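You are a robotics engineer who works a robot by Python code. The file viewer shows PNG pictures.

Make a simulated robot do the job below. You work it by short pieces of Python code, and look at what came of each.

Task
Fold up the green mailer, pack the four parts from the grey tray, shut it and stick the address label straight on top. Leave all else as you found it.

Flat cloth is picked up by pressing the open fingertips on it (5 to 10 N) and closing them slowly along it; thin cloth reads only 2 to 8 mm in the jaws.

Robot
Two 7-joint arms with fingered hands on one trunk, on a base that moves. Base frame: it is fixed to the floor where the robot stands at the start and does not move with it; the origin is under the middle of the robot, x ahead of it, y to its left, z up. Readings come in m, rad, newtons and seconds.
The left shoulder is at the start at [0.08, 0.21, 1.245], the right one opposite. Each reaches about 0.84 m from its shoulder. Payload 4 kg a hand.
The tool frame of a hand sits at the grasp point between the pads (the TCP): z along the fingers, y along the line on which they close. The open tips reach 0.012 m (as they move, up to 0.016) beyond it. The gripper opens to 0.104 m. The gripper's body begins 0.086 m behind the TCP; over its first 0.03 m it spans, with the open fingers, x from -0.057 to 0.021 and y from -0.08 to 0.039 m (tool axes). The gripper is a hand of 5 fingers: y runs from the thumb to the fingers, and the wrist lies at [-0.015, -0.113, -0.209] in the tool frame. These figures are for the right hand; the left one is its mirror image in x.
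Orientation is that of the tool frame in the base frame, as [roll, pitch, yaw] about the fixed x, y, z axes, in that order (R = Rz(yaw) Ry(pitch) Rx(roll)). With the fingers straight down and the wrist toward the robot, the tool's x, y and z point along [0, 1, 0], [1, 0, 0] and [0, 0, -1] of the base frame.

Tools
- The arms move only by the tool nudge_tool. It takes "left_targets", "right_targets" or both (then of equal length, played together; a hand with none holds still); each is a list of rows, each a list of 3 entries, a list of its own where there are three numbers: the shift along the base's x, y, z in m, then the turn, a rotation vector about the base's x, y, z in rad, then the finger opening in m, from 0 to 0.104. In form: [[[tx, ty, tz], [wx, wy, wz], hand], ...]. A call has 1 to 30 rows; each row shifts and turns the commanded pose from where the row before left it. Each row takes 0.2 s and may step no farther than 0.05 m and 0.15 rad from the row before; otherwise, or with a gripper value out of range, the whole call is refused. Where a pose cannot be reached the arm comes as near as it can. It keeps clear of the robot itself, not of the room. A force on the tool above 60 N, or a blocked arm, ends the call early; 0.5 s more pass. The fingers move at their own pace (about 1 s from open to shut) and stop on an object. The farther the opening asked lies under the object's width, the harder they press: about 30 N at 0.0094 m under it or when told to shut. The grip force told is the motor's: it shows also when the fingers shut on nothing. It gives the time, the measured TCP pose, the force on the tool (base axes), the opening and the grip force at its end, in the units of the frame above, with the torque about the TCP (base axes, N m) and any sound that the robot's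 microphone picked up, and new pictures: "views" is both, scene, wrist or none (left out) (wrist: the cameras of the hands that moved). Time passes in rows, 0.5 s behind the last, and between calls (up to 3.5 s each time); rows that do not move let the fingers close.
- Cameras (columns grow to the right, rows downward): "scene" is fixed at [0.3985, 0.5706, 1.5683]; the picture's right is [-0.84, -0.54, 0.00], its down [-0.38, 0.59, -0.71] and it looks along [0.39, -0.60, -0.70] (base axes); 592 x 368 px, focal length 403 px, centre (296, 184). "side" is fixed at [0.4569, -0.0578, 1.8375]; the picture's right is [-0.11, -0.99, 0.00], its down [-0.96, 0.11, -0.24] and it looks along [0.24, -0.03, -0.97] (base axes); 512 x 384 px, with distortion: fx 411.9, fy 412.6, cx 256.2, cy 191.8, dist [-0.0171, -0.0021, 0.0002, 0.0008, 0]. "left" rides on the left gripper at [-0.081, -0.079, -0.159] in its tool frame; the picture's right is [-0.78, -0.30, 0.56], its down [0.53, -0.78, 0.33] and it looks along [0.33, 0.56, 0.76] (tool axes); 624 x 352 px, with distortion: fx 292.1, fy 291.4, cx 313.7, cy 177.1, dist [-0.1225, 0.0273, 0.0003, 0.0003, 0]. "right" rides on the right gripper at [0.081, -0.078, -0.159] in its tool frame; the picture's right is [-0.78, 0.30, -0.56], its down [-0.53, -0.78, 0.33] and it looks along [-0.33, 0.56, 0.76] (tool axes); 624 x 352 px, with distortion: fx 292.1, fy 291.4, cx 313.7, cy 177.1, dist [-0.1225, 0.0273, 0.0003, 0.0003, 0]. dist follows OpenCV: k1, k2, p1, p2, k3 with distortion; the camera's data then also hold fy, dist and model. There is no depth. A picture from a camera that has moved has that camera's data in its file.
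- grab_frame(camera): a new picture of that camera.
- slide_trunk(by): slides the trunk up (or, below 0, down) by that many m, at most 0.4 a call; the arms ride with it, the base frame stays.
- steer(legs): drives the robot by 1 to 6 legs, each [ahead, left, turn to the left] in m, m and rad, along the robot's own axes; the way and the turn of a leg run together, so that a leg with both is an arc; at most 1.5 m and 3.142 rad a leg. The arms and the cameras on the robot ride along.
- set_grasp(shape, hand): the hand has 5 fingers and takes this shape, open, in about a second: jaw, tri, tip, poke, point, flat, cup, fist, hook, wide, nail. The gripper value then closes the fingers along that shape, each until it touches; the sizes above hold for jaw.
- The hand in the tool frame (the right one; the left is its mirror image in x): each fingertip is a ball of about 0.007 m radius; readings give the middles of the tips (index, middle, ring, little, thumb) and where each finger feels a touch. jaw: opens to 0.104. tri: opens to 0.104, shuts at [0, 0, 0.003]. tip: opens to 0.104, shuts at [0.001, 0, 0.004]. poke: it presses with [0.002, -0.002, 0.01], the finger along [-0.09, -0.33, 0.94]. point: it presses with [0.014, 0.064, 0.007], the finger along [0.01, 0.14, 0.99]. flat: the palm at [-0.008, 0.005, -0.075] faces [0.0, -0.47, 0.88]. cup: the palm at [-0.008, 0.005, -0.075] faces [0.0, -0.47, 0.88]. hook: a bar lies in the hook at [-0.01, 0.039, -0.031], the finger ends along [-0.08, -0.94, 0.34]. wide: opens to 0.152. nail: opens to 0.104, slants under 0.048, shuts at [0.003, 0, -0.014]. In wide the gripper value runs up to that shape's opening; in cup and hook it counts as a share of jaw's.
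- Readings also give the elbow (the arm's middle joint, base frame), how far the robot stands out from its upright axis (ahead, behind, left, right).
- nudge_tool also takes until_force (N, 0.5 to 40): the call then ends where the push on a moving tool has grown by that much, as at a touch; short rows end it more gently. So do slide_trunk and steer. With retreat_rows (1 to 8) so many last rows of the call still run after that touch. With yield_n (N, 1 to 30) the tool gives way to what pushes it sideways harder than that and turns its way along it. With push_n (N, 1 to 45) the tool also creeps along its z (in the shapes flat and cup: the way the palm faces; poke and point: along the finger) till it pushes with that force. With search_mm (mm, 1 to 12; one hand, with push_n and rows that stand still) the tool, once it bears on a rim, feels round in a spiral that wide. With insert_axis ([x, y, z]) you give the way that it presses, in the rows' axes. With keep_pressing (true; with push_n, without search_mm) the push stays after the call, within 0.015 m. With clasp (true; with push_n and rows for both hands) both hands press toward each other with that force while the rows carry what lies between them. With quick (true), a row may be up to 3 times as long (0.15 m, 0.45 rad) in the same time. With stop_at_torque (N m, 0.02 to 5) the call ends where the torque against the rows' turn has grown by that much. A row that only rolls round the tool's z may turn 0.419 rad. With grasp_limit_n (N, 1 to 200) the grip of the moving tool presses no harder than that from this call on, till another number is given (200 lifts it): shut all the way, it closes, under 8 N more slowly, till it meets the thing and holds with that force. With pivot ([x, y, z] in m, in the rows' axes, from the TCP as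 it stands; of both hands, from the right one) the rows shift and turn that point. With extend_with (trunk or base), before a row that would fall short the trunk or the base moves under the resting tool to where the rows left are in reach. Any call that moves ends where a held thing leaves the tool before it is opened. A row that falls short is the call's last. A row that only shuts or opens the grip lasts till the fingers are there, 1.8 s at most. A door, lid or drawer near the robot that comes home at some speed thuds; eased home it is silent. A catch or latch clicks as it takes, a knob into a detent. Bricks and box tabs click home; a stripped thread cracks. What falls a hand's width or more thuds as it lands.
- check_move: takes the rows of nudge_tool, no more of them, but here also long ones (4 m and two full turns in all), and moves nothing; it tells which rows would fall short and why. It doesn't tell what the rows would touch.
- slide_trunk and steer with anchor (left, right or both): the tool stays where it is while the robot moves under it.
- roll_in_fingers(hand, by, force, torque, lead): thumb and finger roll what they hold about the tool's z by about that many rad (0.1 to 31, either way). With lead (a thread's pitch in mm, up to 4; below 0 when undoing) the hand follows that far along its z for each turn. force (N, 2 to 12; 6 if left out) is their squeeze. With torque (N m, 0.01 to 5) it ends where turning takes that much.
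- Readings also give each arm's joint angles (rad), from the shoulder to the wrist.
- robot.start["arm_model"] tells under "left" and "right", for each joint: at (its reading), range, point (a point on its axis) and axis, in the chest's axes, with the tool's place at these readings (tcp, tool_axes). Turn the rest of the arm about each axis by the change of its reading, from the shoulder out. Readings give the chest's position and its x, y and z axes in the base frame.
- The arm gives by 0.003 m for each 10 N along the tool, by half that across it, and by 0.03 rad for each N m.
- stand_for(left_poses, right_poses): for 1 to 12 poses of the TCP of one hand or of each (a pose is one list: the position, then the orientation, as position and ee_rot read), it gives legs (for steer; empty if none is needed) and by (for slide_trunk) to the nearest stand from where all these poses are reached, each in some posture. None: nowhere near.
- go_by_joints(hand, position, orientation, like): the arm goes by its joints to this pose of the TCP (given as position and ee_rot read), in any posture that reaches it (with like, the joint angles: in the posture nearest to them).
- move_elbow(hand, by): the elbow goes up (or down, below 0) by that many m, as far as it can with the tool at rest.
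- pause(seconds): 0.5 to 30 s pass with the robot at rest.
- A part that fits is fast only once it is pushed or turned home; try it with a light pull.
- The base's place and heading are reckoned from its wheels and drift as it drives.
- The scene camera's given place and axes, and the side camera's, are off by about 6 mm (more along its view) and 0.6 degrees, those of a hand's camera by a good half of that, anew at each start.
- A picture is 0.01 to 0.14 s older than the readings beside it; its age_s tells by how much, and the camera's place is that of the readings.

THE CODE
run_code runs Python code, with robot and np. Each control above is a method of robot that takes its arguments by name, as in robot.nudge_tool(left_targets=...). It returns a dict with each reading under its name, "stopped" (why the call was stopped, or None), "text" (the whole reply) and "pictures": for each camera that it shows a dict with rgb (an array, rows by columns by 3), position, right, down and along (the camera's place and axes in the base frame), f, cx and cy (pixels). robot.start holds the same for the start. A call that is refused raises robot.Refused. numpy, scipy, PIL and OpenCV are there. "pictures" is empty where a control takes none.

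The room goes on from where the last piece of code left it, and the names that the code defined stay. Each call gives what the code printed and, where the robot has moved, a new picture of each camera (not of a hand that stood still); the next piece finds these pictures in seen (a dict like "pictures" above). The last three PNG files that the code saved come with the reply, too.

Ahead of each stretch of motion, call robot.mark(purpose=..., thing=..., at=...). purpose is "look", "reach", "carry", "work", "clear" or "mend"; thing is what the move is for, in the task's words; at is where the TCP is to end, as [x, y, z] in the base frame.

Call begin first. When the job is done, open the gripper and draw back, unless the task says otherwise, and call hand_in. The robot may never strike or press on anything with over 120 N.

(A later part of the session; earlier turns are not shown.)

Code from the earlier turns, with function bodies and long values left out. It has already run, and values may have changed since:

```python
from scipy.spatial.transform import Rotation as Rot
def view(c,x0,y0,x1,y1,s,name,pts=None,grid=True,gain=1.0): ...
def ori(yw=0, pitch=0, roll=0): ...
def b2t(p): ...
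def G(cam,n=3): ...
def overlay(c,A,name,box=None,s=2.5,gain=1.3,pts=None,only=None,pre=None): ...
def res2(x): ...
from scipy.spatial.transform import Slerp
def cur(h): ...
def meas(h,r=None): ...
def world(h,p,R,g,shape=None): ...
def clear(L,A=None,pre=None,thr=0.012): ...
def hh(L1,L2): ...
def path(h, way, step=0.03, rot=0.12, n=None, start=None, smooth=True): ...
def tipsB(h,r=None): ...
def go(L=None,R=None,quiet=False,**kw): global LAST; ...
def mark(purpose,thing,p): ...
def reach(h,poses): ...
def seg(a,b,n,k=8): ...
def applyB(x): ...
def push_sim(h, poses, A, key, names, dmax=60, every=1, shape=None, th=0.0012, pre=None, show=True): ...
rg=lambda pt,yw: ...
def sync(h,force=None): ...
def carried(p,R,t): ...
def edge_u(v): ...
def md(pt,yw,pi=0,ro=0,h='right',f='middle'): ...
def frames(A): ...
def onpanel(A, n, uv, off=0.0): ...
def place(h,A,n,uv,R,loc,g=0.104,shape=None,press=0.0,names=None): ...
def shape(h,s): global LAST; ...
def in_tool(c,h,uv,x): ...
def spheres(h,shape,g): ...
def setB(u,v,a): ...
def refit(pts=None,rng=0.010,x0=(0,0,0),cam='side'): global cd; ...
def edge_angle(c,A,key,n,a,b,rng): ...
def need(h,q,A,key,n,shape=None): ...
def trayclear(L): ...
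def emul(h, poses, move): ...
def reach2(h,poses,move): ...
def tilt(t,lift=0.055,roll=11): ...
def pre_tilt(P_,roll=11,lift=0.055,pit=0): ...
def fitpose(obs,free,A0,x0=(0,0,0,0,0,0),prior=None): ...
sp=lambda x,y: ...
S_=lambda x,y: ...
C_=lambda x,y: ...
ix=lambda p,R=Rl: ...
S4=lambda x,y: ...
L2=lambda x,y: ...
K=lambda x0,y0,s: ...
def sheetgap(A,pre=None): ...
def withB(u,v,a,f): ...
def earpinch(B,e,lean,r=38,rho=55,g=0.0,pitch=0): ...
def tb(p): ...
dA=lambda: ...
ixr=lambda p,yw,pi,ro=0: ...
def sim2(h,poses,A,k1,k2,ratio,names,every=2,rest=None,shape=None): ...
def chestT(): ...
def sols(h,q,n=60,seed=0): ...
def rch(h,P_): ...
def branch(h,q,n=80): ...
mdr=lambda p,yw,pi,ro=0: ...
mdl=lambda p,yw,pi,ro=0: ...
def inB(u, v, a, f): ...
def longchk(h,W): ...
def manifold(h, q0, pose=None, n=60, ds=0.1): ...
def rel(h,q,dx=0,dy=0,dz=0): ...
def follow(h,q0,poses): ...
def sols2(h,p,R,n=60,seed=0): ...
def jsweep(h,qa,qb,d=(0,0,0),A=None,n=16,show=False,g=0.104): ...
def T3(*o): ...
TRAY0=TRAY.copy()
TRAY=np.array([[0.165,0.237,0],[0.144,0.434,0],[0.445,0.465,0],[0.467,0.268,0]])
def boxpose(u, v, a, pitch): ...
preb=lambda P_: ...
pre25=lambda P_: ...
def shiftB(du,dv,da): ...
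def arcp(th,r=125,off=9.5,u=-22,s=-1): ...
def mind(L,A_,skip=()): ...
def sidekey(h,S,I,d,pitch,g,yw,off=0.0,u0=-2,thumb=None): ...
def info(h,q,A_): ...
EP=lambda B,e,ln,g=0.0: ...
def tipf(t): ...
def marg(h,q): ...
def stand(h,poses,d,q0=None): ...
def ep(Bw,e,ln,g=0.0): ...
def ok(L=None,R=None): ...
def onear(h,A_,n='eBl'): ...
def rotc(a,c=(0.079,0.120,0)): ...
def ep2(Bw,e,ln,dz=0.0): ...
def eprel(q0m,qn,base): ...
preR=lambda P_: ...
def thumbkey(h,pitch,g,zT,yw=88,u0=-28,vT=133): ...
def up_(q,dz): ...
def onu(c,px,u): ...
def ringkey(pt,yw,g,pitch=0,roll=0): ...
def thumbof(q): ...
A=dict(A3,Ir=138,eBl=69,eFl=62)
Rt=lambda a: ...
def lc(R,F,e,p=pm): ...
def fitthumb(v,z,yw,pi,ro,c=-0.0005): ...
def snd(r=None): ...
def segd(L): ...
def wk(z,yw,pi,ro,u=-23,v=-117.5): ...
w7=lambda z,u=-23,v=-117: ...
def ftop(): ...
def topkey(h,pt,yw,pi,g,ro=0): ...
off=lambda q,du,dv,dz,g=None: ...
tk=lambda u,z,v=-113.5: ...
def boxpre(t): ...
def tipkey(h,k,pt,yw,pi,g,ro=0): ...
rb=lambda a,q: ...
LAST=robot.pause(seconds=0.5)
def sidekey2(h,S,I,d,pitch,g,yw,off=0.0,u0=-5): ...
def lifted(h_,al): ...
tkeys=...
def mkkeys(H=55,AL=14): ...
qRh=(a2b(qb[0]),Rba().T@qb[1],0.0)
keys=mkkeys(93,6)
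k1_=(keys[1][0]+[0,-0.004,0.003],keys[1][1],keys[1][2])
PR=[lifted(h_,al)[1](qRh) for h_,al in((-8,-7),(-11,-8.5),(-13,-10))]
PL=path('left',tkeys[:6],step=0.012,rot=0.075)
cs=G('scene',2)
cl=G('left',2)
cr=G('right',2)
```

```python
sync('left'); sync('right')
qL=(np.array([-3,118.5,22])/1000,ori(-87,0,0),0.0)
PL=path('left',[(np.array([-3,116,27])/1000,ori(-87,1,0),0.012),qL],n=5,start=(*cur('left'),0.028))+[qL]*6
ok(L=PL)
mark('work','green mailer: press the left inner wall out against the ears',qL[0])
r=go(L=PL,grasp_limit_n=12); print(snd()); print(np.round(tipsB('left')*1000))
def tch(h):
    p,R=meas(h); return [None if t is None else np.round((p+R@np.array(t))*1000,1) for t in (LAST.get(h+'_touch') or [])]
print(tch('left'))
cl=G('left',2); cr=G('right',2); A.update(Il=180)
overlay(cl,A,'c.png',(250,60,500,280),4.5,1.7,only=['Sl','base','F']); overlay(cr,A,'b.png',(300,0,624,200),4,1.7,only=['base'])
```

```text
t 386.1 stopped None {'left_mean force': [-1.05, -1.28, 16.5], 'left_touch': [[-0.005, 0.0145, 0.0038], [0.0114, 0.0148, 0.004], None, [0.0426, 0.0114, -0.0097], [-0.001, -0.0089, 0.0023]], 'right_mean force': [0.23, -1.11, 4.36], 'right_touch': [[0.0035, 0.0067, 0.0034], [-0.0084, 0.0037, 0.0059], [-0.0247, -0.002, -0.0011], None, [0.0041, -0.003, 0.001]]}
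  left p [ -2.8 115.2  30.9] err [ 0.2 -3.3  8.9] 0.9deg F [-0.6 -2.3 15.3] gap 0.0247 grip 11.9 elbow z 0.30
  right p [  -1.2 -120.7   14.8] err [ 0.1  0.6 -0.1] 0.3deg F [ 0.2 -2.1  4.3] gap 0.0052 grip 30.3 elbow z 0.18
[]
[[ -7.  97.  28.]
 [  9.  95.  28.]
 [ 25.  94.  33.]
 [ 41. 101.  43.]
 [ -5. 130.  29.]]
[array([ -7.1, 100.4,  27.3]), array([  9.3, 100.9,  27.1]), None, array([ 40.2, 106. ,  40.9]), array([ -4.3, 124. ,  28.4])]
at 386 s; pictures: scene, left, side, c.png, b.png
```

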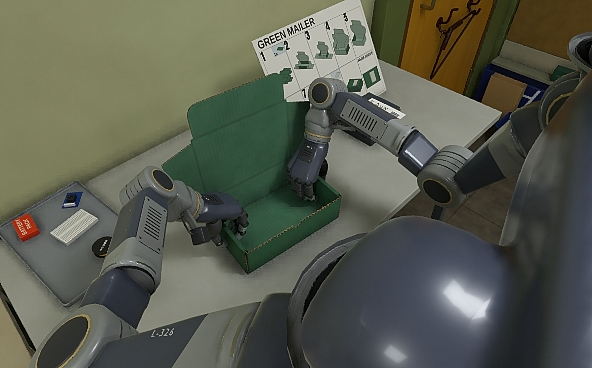

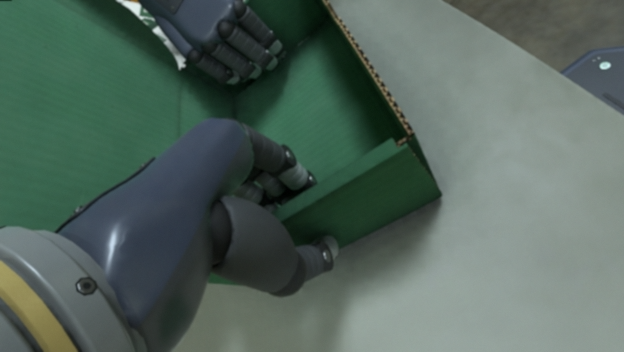

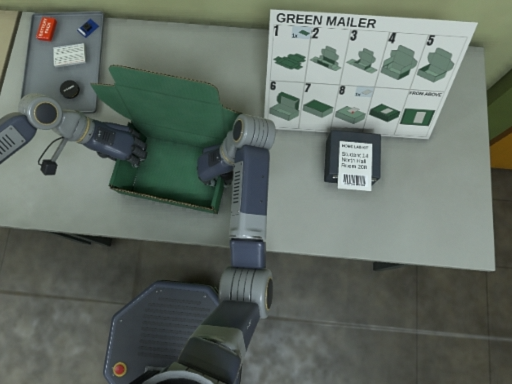

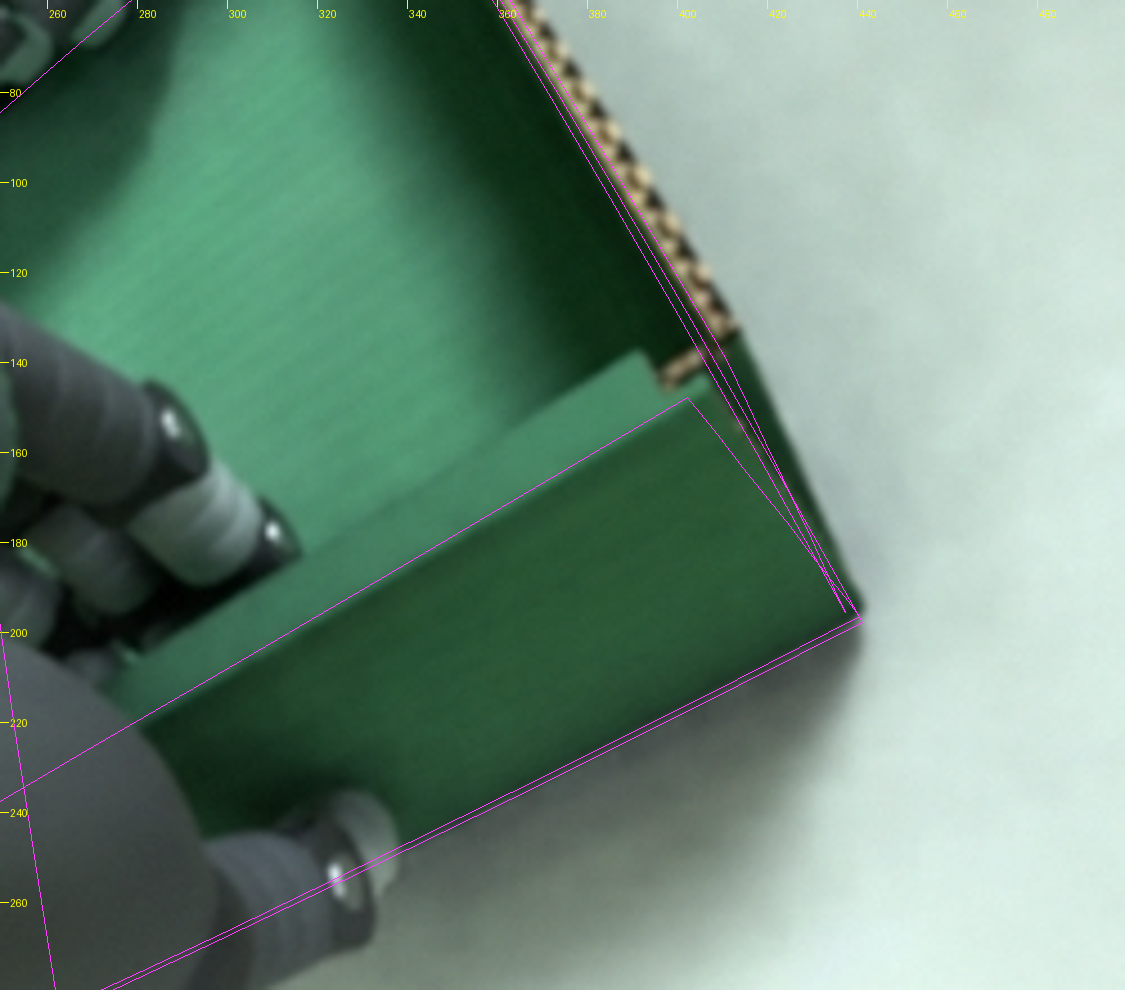

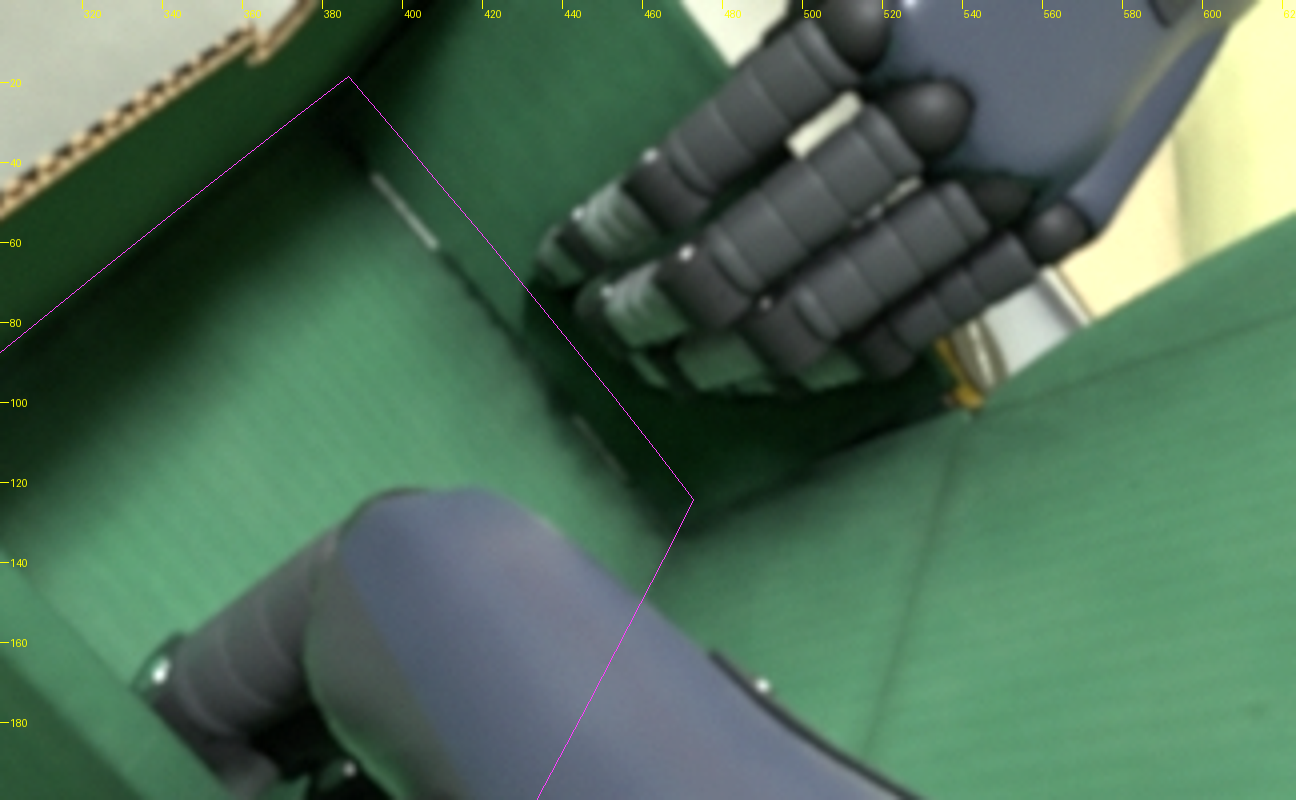

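```python
lk=lambda z,v=118.5,u=-3: (np.array([u,v,z])/1000,ori(-87,0,0),0.0)
r=go(L=[lk(27,116.5),lk(32,116),lk(33,117),lk(33,118),lk(33,119),lk(32,119.5),lk(32,119.5),lk(32,119.5)],grasp_limit_n=25); print(snd()); print(tch('left'))
cl=G('left',1); cr=G('right',1)
overlay(cl,A,'c.png',(250,60,500,280),4.5,1.7,only=['Sl','base','F']); overlay(cr,A,'b.png',(300,0,624,200),4,1.7,only=['base'])
```

```text
t 387.9 stopped None {'left_mean force': [1.41, 1.82, 0.02], 'left_touch': [[-0.0053, 0.0067, 0.0035], [0.0112, 0.0069, 0.0032], [0.0285, 0.0087, 0.0], [0.0424, 0.0084, -0.0123], [-0.001, -0.0022, 0.0011]], 'right_mean force': [-1.27, -1.92, 4.27], 'right_touch': [[0.004, 0.0065, 0.0037], [-0.0085, 0.0042, 0.0054], [-0.0246, -0.0023, -0.0015], None, [0.0056, -0.0024, 0.0012]]}
  left p [ -3.  120.9  32.3] err [-0.   1.4  0.3] 0.2deg F [ 0.9  0.4 -0.8] gap 0.0121 grip 24.9 elbow z 0.30
  right p [  -0.9 -120.5   14.8] err [ 0.5  0.7 -0.1] 0.2deg F [-0.3 -1.6  4. ] gap 0.0053 grip 30.3 elbow z 0.18
[]
[array([ -8. , 113.9,  28.8]), array([  8.5, 114.6,  29.1]), array([ 25.9, 113.7,  32.3]), array([ 39.8, 114.7,  44.5]), array([ -4.1, 123.1,  31.2])]
at 388 s; pictures: scene, left, side, c.png, b.png
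```

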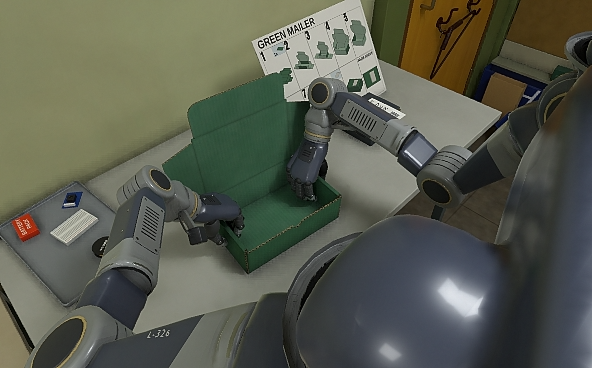

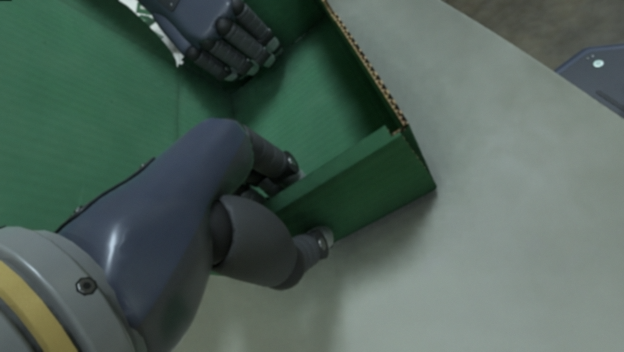

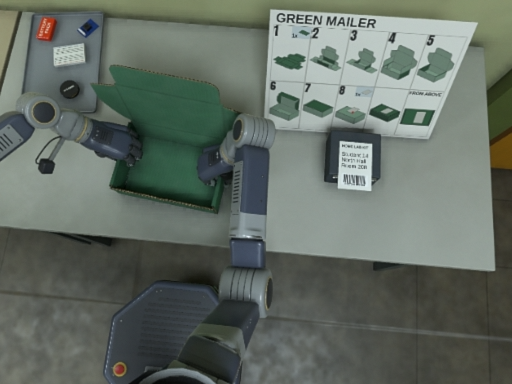

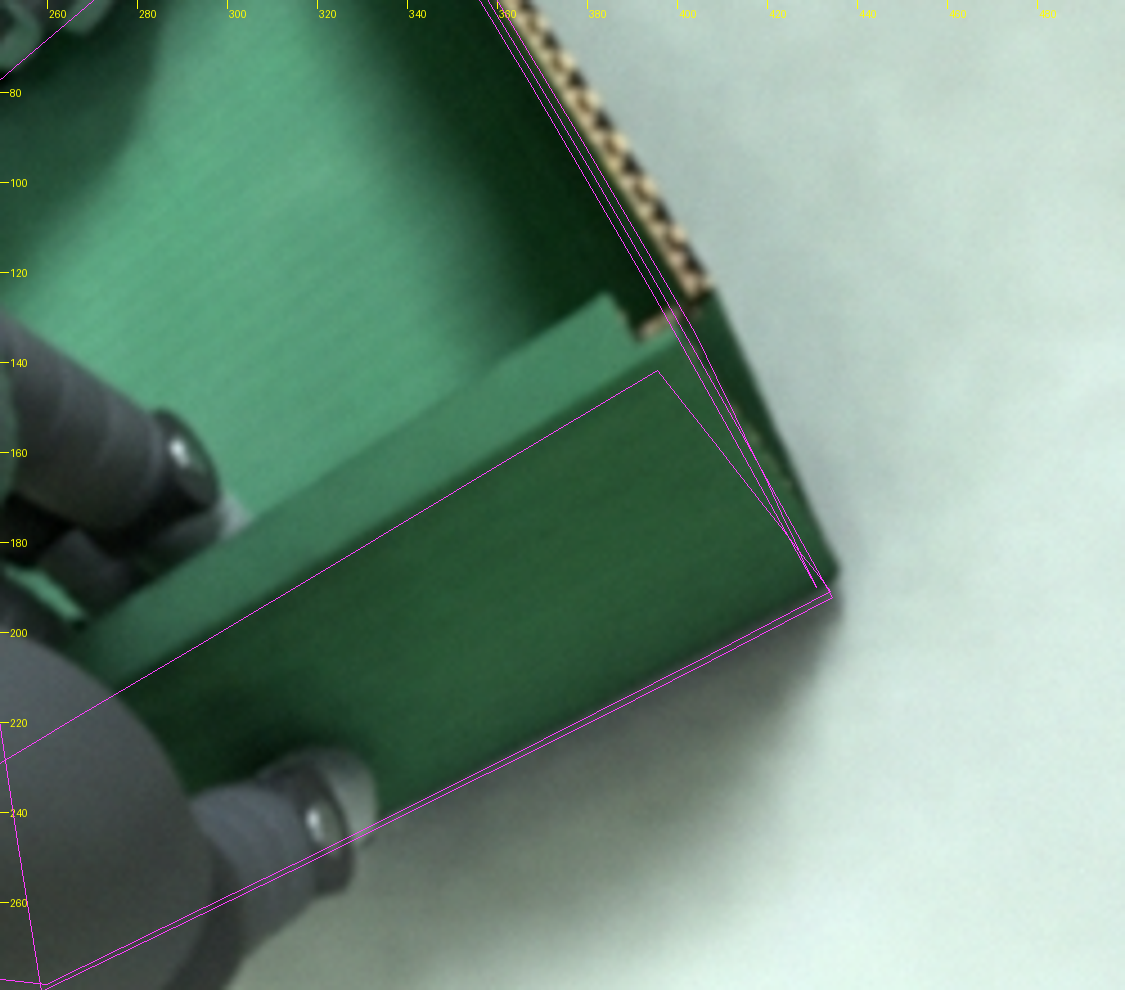

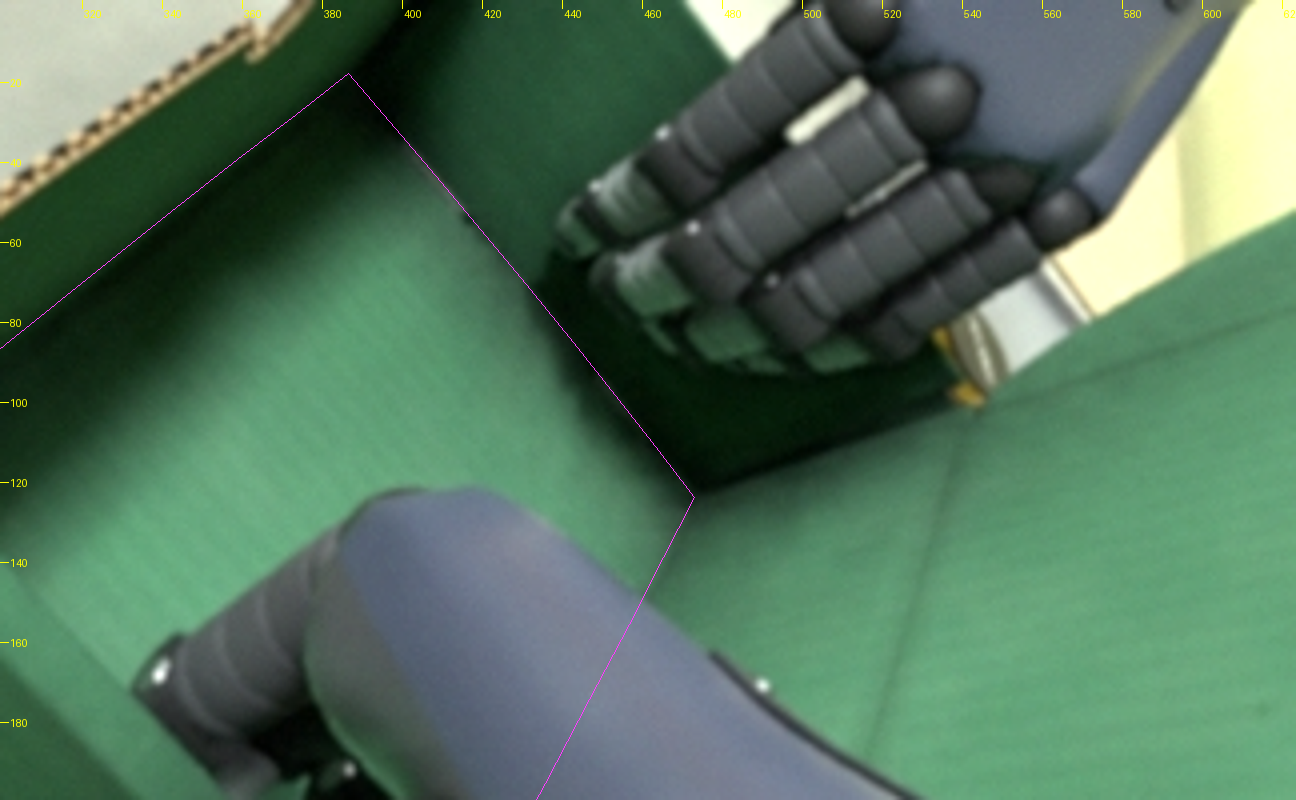

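```python
LL=world('left',*meas('left'),0.012)
pr,Rr=meas('right')
rk=lambda u,z,v=112,yw=14,pi=31: topkey('right',(u,v,z),yw,pi,0.025)
qe=rk(-66,104)
sl=Slerp([0,1],Rot.from_matrix([Rr,qe[1]]))
PR=[(pr+[0,0.001,0.001],Rr,0.016),(pr+[0,0.003,0.008],Rr,0.028)]
PR+=path('right',[(pr+np.array([-2,3,45])/1000,Rr,0.028),(pr+np.array([-8,8,82])/1000,sl(0.06).as_matrix(),0.026),(np.array([-30,-70,116])/1000,sl(0.3).as_matrix(),0.025),(np.array([-70,40,114])/1000,sl(0.8).as_matrix(),0.025),qe],step=0.032,rot=0.13,start=PR[-1])
for q in PR: print(np.round(q[0]*1000),clear(world('right',*q),A,thr=0.008),hh(world('right',*q),LL))
print(reach('right',PR),reach('right',PR+[rk(-50,88),rk(-50,60)])); print(hh(world('right',*rk(-50,82)),LL))
print(stand('right',[PR[0],PR[6],PR[10],qe,rk(-50,82)],(0,0,0)))
```

```text
[  -1. -120.   16.] {'table': 'middle 4', 'base': 'middle 2', 'eFr': 'index 4', 'eBr': 'thumb 7', 'Dr': 'wrist 8', 'Sr': 'thumb -3', 'Pr': 'thumb -3', 'Ir': 'thumb 1'} ring-middle 121
[  -1. -118.   23.] {'base': 'middle 8', 'Sr': 'thumb 1', 'Pr': 'thumb 1', 'Ir': 'thumb 4'} ring-middle 115
[  -3. -117.   54.] {'Sr': 'thumb 8', 'Pr': 'thumb 8'} ring-middle 114
[  -7. -112.   82.] {'Sr': 'thumb 6', 'Pr': 'thumb 6'} middle-middle 118
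[ -13. -103.   98.] {} middle-middle 118
[-20. -91. 107.] {} middle-middle 113
[-26. -77. 112.] {} middle-palm 106
[-32. -63. 115.] {} middle-palm 97
[-38. -47. 116.] {} middle-palm 88
[-44. -30. 115.] {} index-palm 78
[-50. -14. 115.] {} index-palm 68
[-56.   2. 115.] {} index-palm 59
[-62.  19. 114.] {} index-palm 51
[-68.  36. 113.] {} index-palm 42
[-73.  56. 109.] {} index-palm 35
[-78.  79. 104.] {} middle-palm 29
[-83. 102.  97.] {} middle-palm 29
['every row is in reach'] ['every row is in reach']
middle-palm 9
([(np.float64(0.72), 6), (np.float64(0.92), 1), (np.float64(0.61), 4), (np.float64(0.8), 4), (np.float64(0.88), 4)], array([ 0.8182, -0.2129, -1.5629,  1.6807, -1.0747, -0.7672,  0.949 ]))
at 388 s; pictures: scene, side
```

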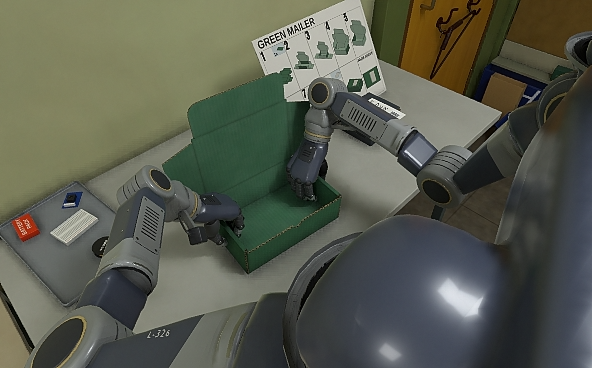

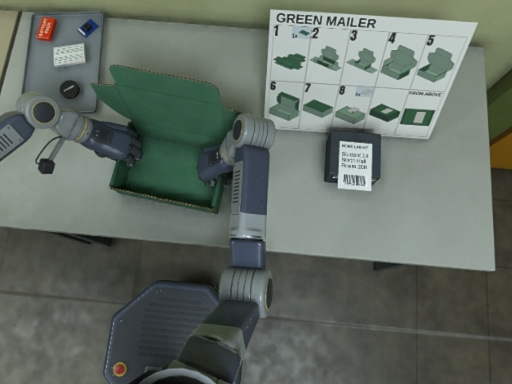

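```python
rk=lambda u,z,v=112,yw=9,pi=31: topkey('right',(u,v,z),yw,pi,0.025)
qe=rk(-66,102); sl=Slerp([0,1],Rot.from_matrix([Rr,qe[1]]))
PR=[(pr+[0,0.001,0.001],Rr,0.016),(pr+[0,0.002,0.008],Rr,0.028)]
PR+=path('right',[(pr+np.array([-2,2,45])/1000,Rr,0.028),(pr+np.array([-8,6,82])/1000,sl(0.06).as_matrix(),0.026),(np.array([-30,-70,116])/1000,sl(0.3).as_matrix(),0.025),(np.array([-70,40,114])/1000,sl(0.8).as_matrix(),0.025),qe],step=0.032,rot=0.13,start=PR[-1])
ok(R=PR)
mark('reach','green mailer: top of the left wall',qe[0])
r=go(L=[lk(31,119.5)],R=PR,grasp_limit_n=6); print(snd(),tch('left')); print(r['right_joint angles']); sync('right')
cl=G('left',3); cr=G('right',3)
overlay(cl,A,'a.png',(360,90,460,210),9,1.9,only=[]); overlay(cr,A,'b.png',(200,150,340,300),7,1.9,only=['Sl','Pl','F'])
```

```text
t 392.7 stopped None {'left_touch': [[-0.0064, 0.007, 0.0037], [0.0098, 0.0074, 0.0041], [0.0283, 0.007, -0.0002], [0.0421, 0.0057, -0.0124], [-0.001, -0.0028, 0.0029]]}
  left p [ -4.3 120.   31.2] err [-1.3  0.5  0.2] 0.2deg F [-1.3 -0.8  0.6] gap 0.0103 grip 5.8 elbow z 0.30
  right p [-81.9 106.3  91.7] err [ 1.7  3.2 -3.7] 0.4deg F [ 0.2 -0.8 -0.2] gap 0.0265 grip 0.0 elbow z 0.14
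[] [array([-10.3, 112.6,  27.5]), array([  5.9, 113.1,  27.1]), array([ 24.4, 114.5,  31.4]), array([ 38.1, 116.5,  43.5]), array([ -5.4, 122.7,  28.3])]
[-0.291, 0.084, -0.782, 1.705, -0.991, -1.183, 1.169]
at 393 s; pictures: scene, right, side, a.png, b.png
```

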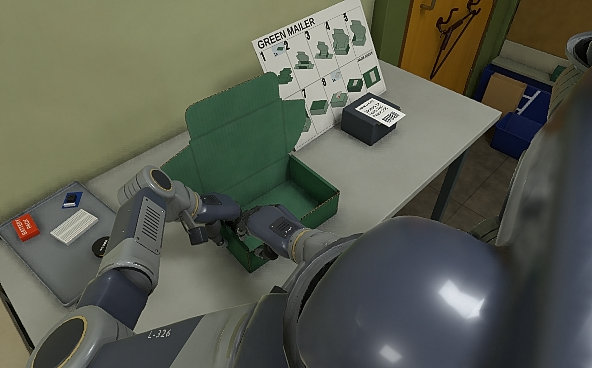

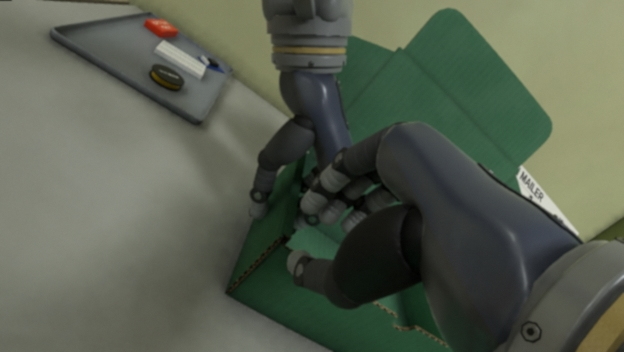

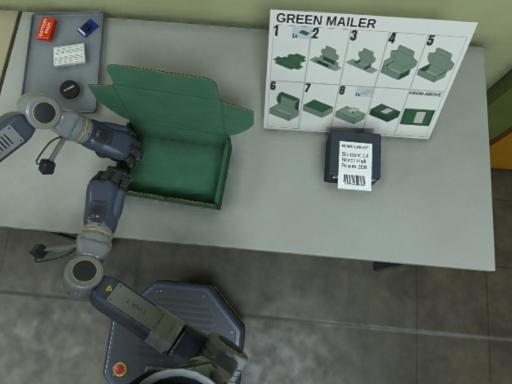

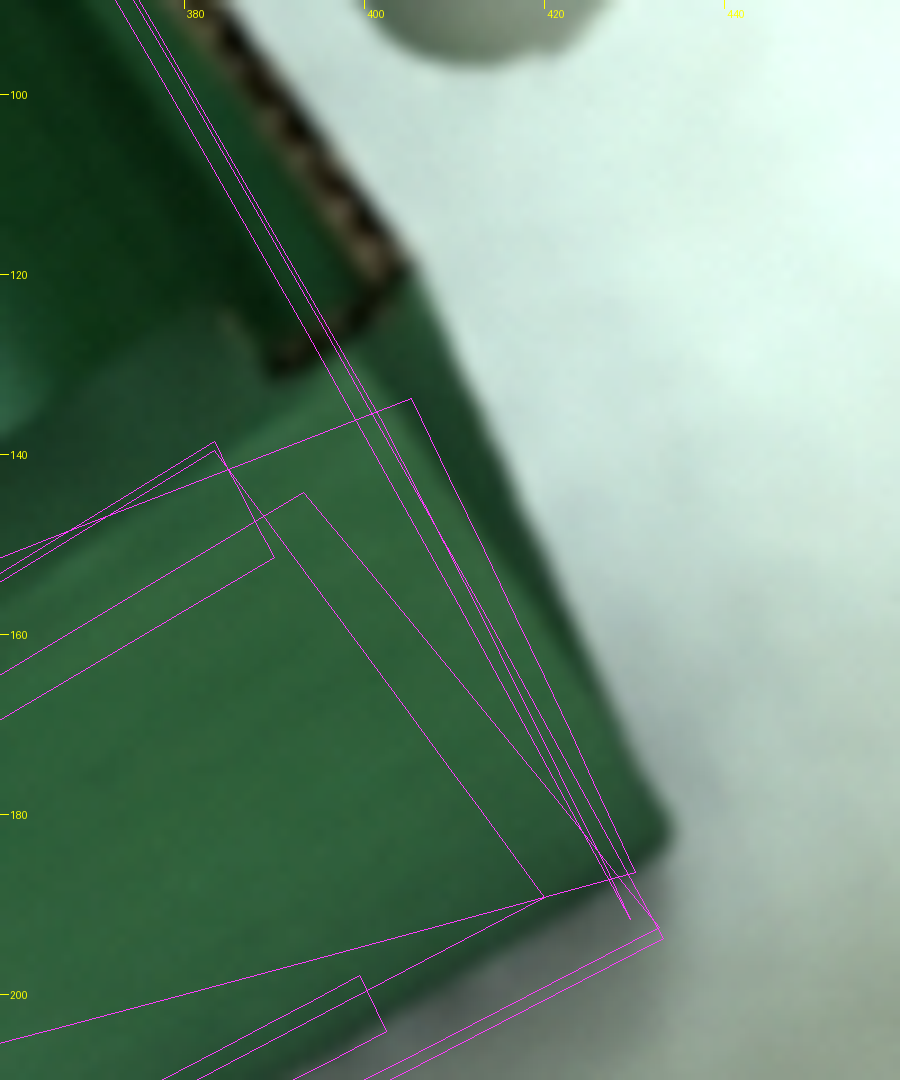

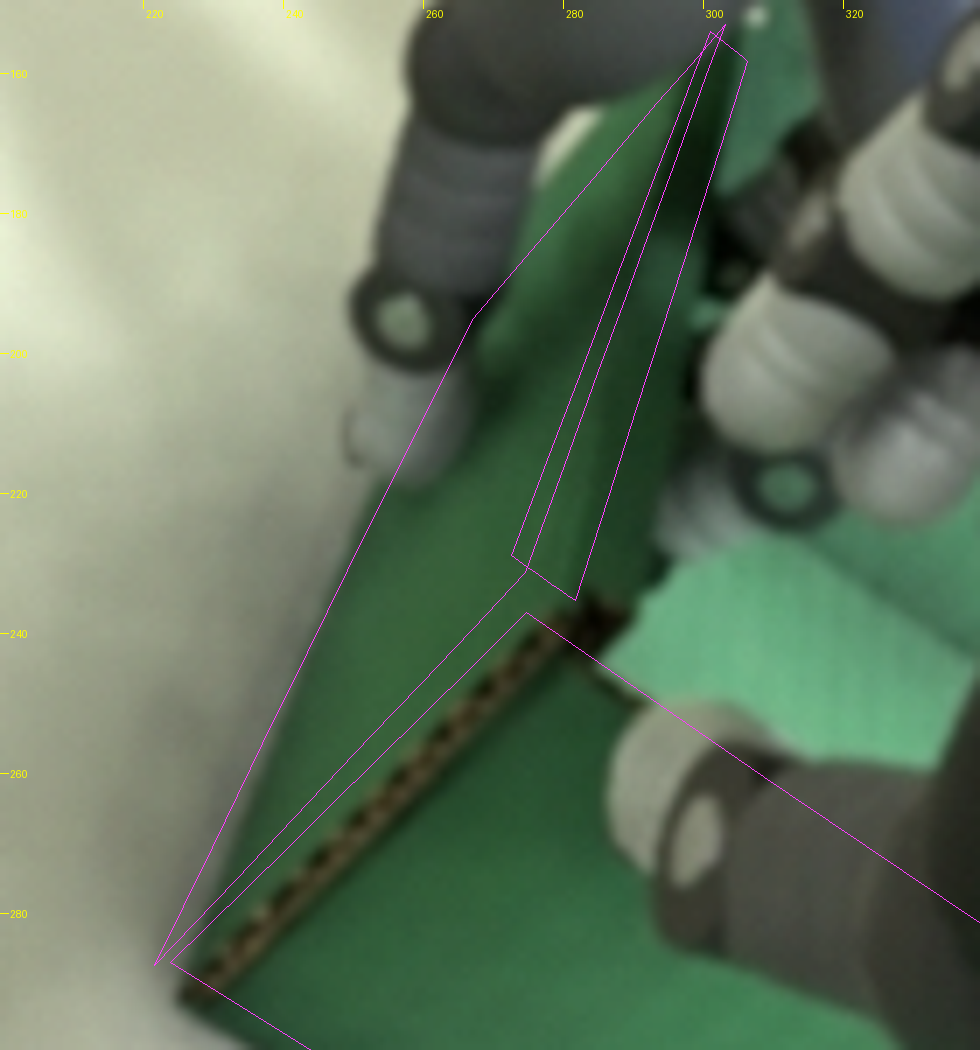

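```python
for n,a,b in(('outer bottom',(434,182),(224.5,292)),('outer top',(400,131),(277.5,236.5)),('spine inner',(384,123.5),(290,236.5)),('front top end',(405.5,118.5),(280,243))):
    print(n,np.round(T3((cl,a),(cr,b))*1000,1))
print(np.round(tipsB('right')*1000,1))
overlay(cl,None,'a.png',(280,20,460,200),5,1.9,pts=b2t(tipsB('right')))
```

```text
outer bottom [-83.3 117.6   1.5]
outer top [-84.6 118.9  75.5]
spine inner [-80.1 111.7  77.8]
front top end [-89.5 115.7  76.3]
[[-64.8 115.2  98. ]
 [-62.1  97.7  97.8]
 [-61.4  81.4 102.2]
 [-63.   66.4 112.8]
 [-98.5 103.1  78.2]]
at 393 s; pictures: a.png
```

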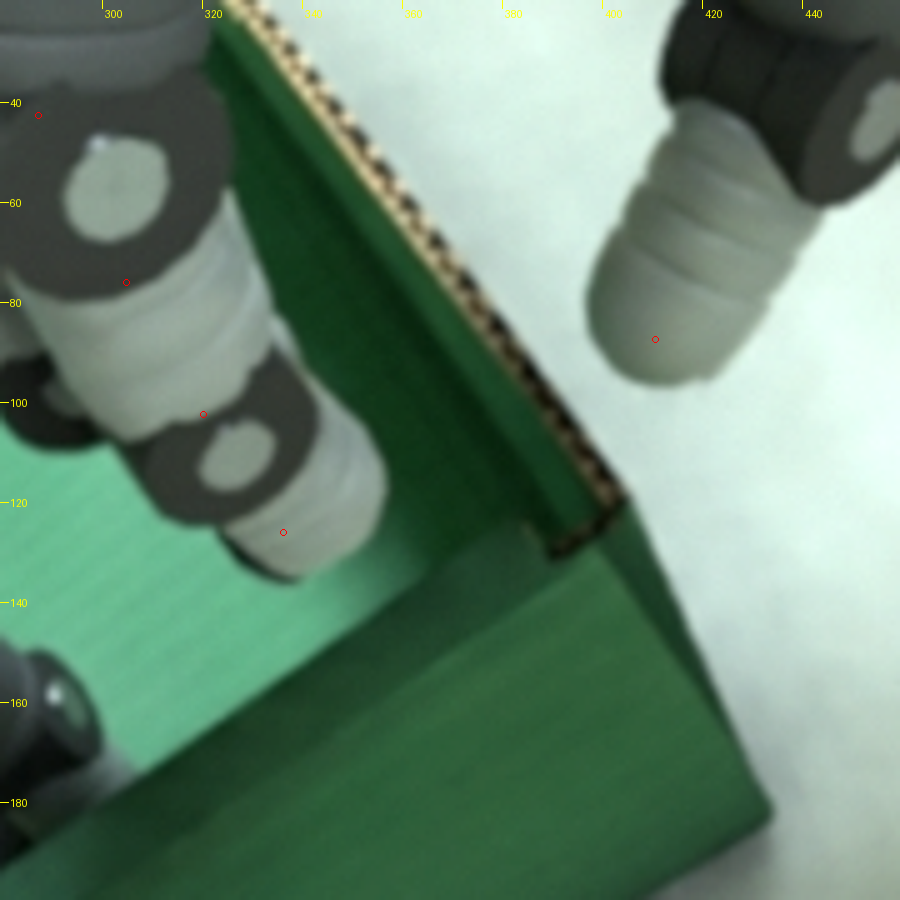

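```python
V=114.5
P1=[rk(u,z,V) for u,z in((-68,94),(-68,89),(-65,88),(-62,88),(-59.5,87.5),(-58.5,87))]
P2=[rk(-58.5,z,V) for z in (83,79,75,71,67,63,59,55,51)]
ok(R=P1+P2)
mark('work','green mailer: press the left wall top down till its tabs click',rk(-58.5,81,V)[0])
r=go(R=P1,grasp_limit_n=200); print(snd())
r=go(R=P2,until_force=36); print(snd()); print(np.round(tipsB('right')*1000,1),tch('right'))
cl=G('left',3); view(cl,280,20,460,200,5,'a.png',gain=1.9)
```

```text
t 394.3 stopped None {'left_touch': [[-0.0058, 0.0078, 0.004], [0.0097, 0.0064, 0.0022], [0.0267, 0.0064, 0.0001], [0.0424, 0.0066, -0.0113], [-0.0005, -0.0028, 0.0017]], 'right_touch': [None, None, None, None, [-0.0012, -0.0146, 0.0058]]}
  left p [ -4.4 119.8  31.4] err [-1.4  0.3  0.4] 0.3deg F [ 0.4 -0.4  1.6] gap 0.0086 grip 5.7 elbow z 0.30
  right p [-77.7 102.4  82.8] err [-1.6 -3.3  2.4] 0.3deg F [-1.   1.1 -0.7] gap 0.0268 grip 0.0 elbow z 0.14
[]
t 396.9 stopped stopped in row 9 (right hand): the force on the tool changed by as much as was asked; the commanded pose now lies on the row's line, as far along as the tool got {'left_touch': [[-0.0056, 0.007, 0.0042], [0.0114, 0.0067, 0.0021], [0.0279, 0.0055, -0.0001], None, [-0.0006, -0.0031, 0.0017]], 'right_touch': [[0.0084, 0.0182, 0.0116], None, None, None, None], 'heard': 'click, click'}
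  left p [ -3.8 120.1  31. ] err [-0.8  0.6 -0. ] 0.3deg F [0.2 0.7 2.5] gap 0.008 grip 5.7 elbow z 0.29
  right p [-77.1 105.   74.4] err [-0.3 -0.1  1.8] 0.0deg F [ 1.3 -0.2  7.5] gap 0.0246 grip 0.0 elbow z 0.14
['heard: click, click']
[[-60.1 113.4  80.3]
 [-57.8  96.2  81.7]
 [-57.3  79.7  85.4]
 [-59.7  64.3  95.2]
 [-92.6 102.3  59.5]] [array([-57.2, 116.7,  75.7]), None, None, None, None]
at 397 s; pictures: scene, right, side, a.png
```

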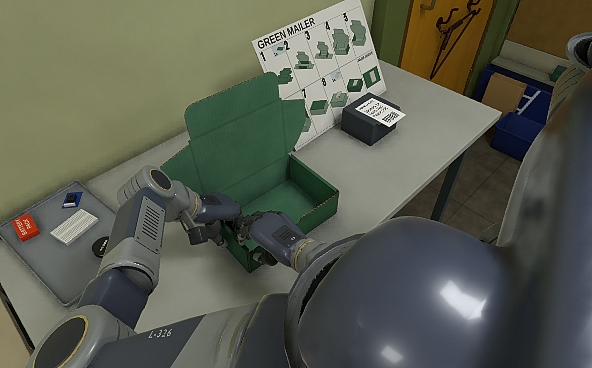

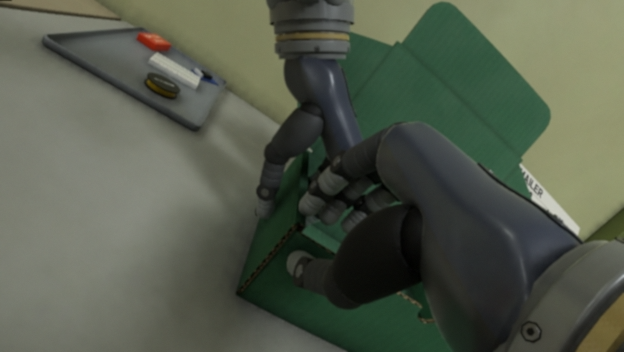

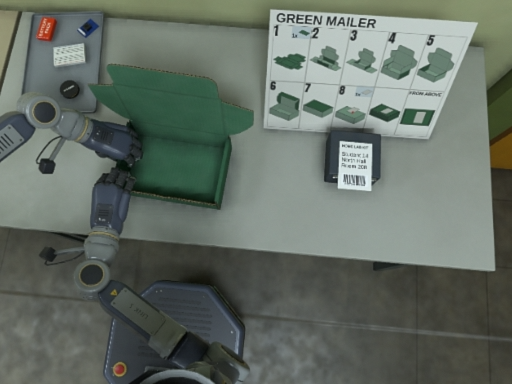

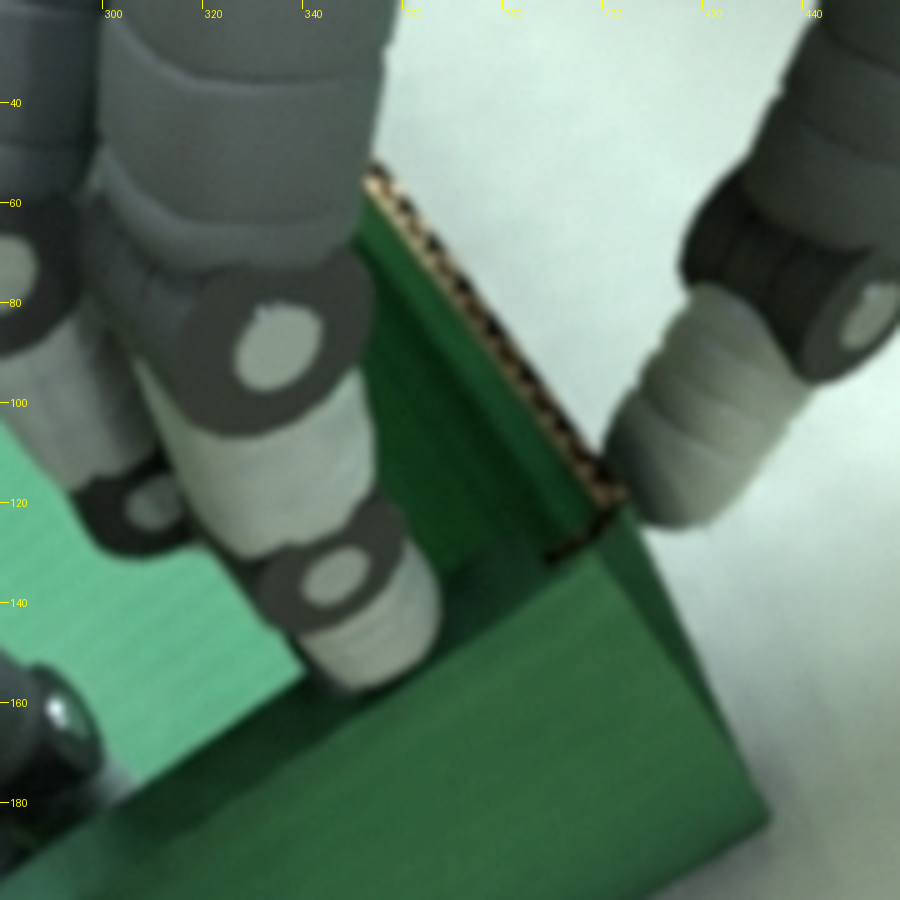

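```python
cs=G('scene',8); cd=G('side',8); cr=G('right',6)
view(cs,0,170,160,315,7.5,'a.png',gain=1.3); view(cd,10,0,120,125,8.5,'b.png',gain=1.2); view(cr,30,15,240,140,6,'c.png',gain=1.5)
print(TRAY0,TRAY)
```

```text
[[0.137 0.226 0.   ]
 [0.103 0.422 0.   ]
 [0.395 0.475 0.   ]
 [0.428 0.278 0.   ]] [[0.165 0.237 0.   ]
 [0.144 0.434 0.   ]
 [0.445 0.465 0.   ]
 [0.467 0.268 0.   ]]
at 397 s; pictures: a.png, b.png, c.png
```

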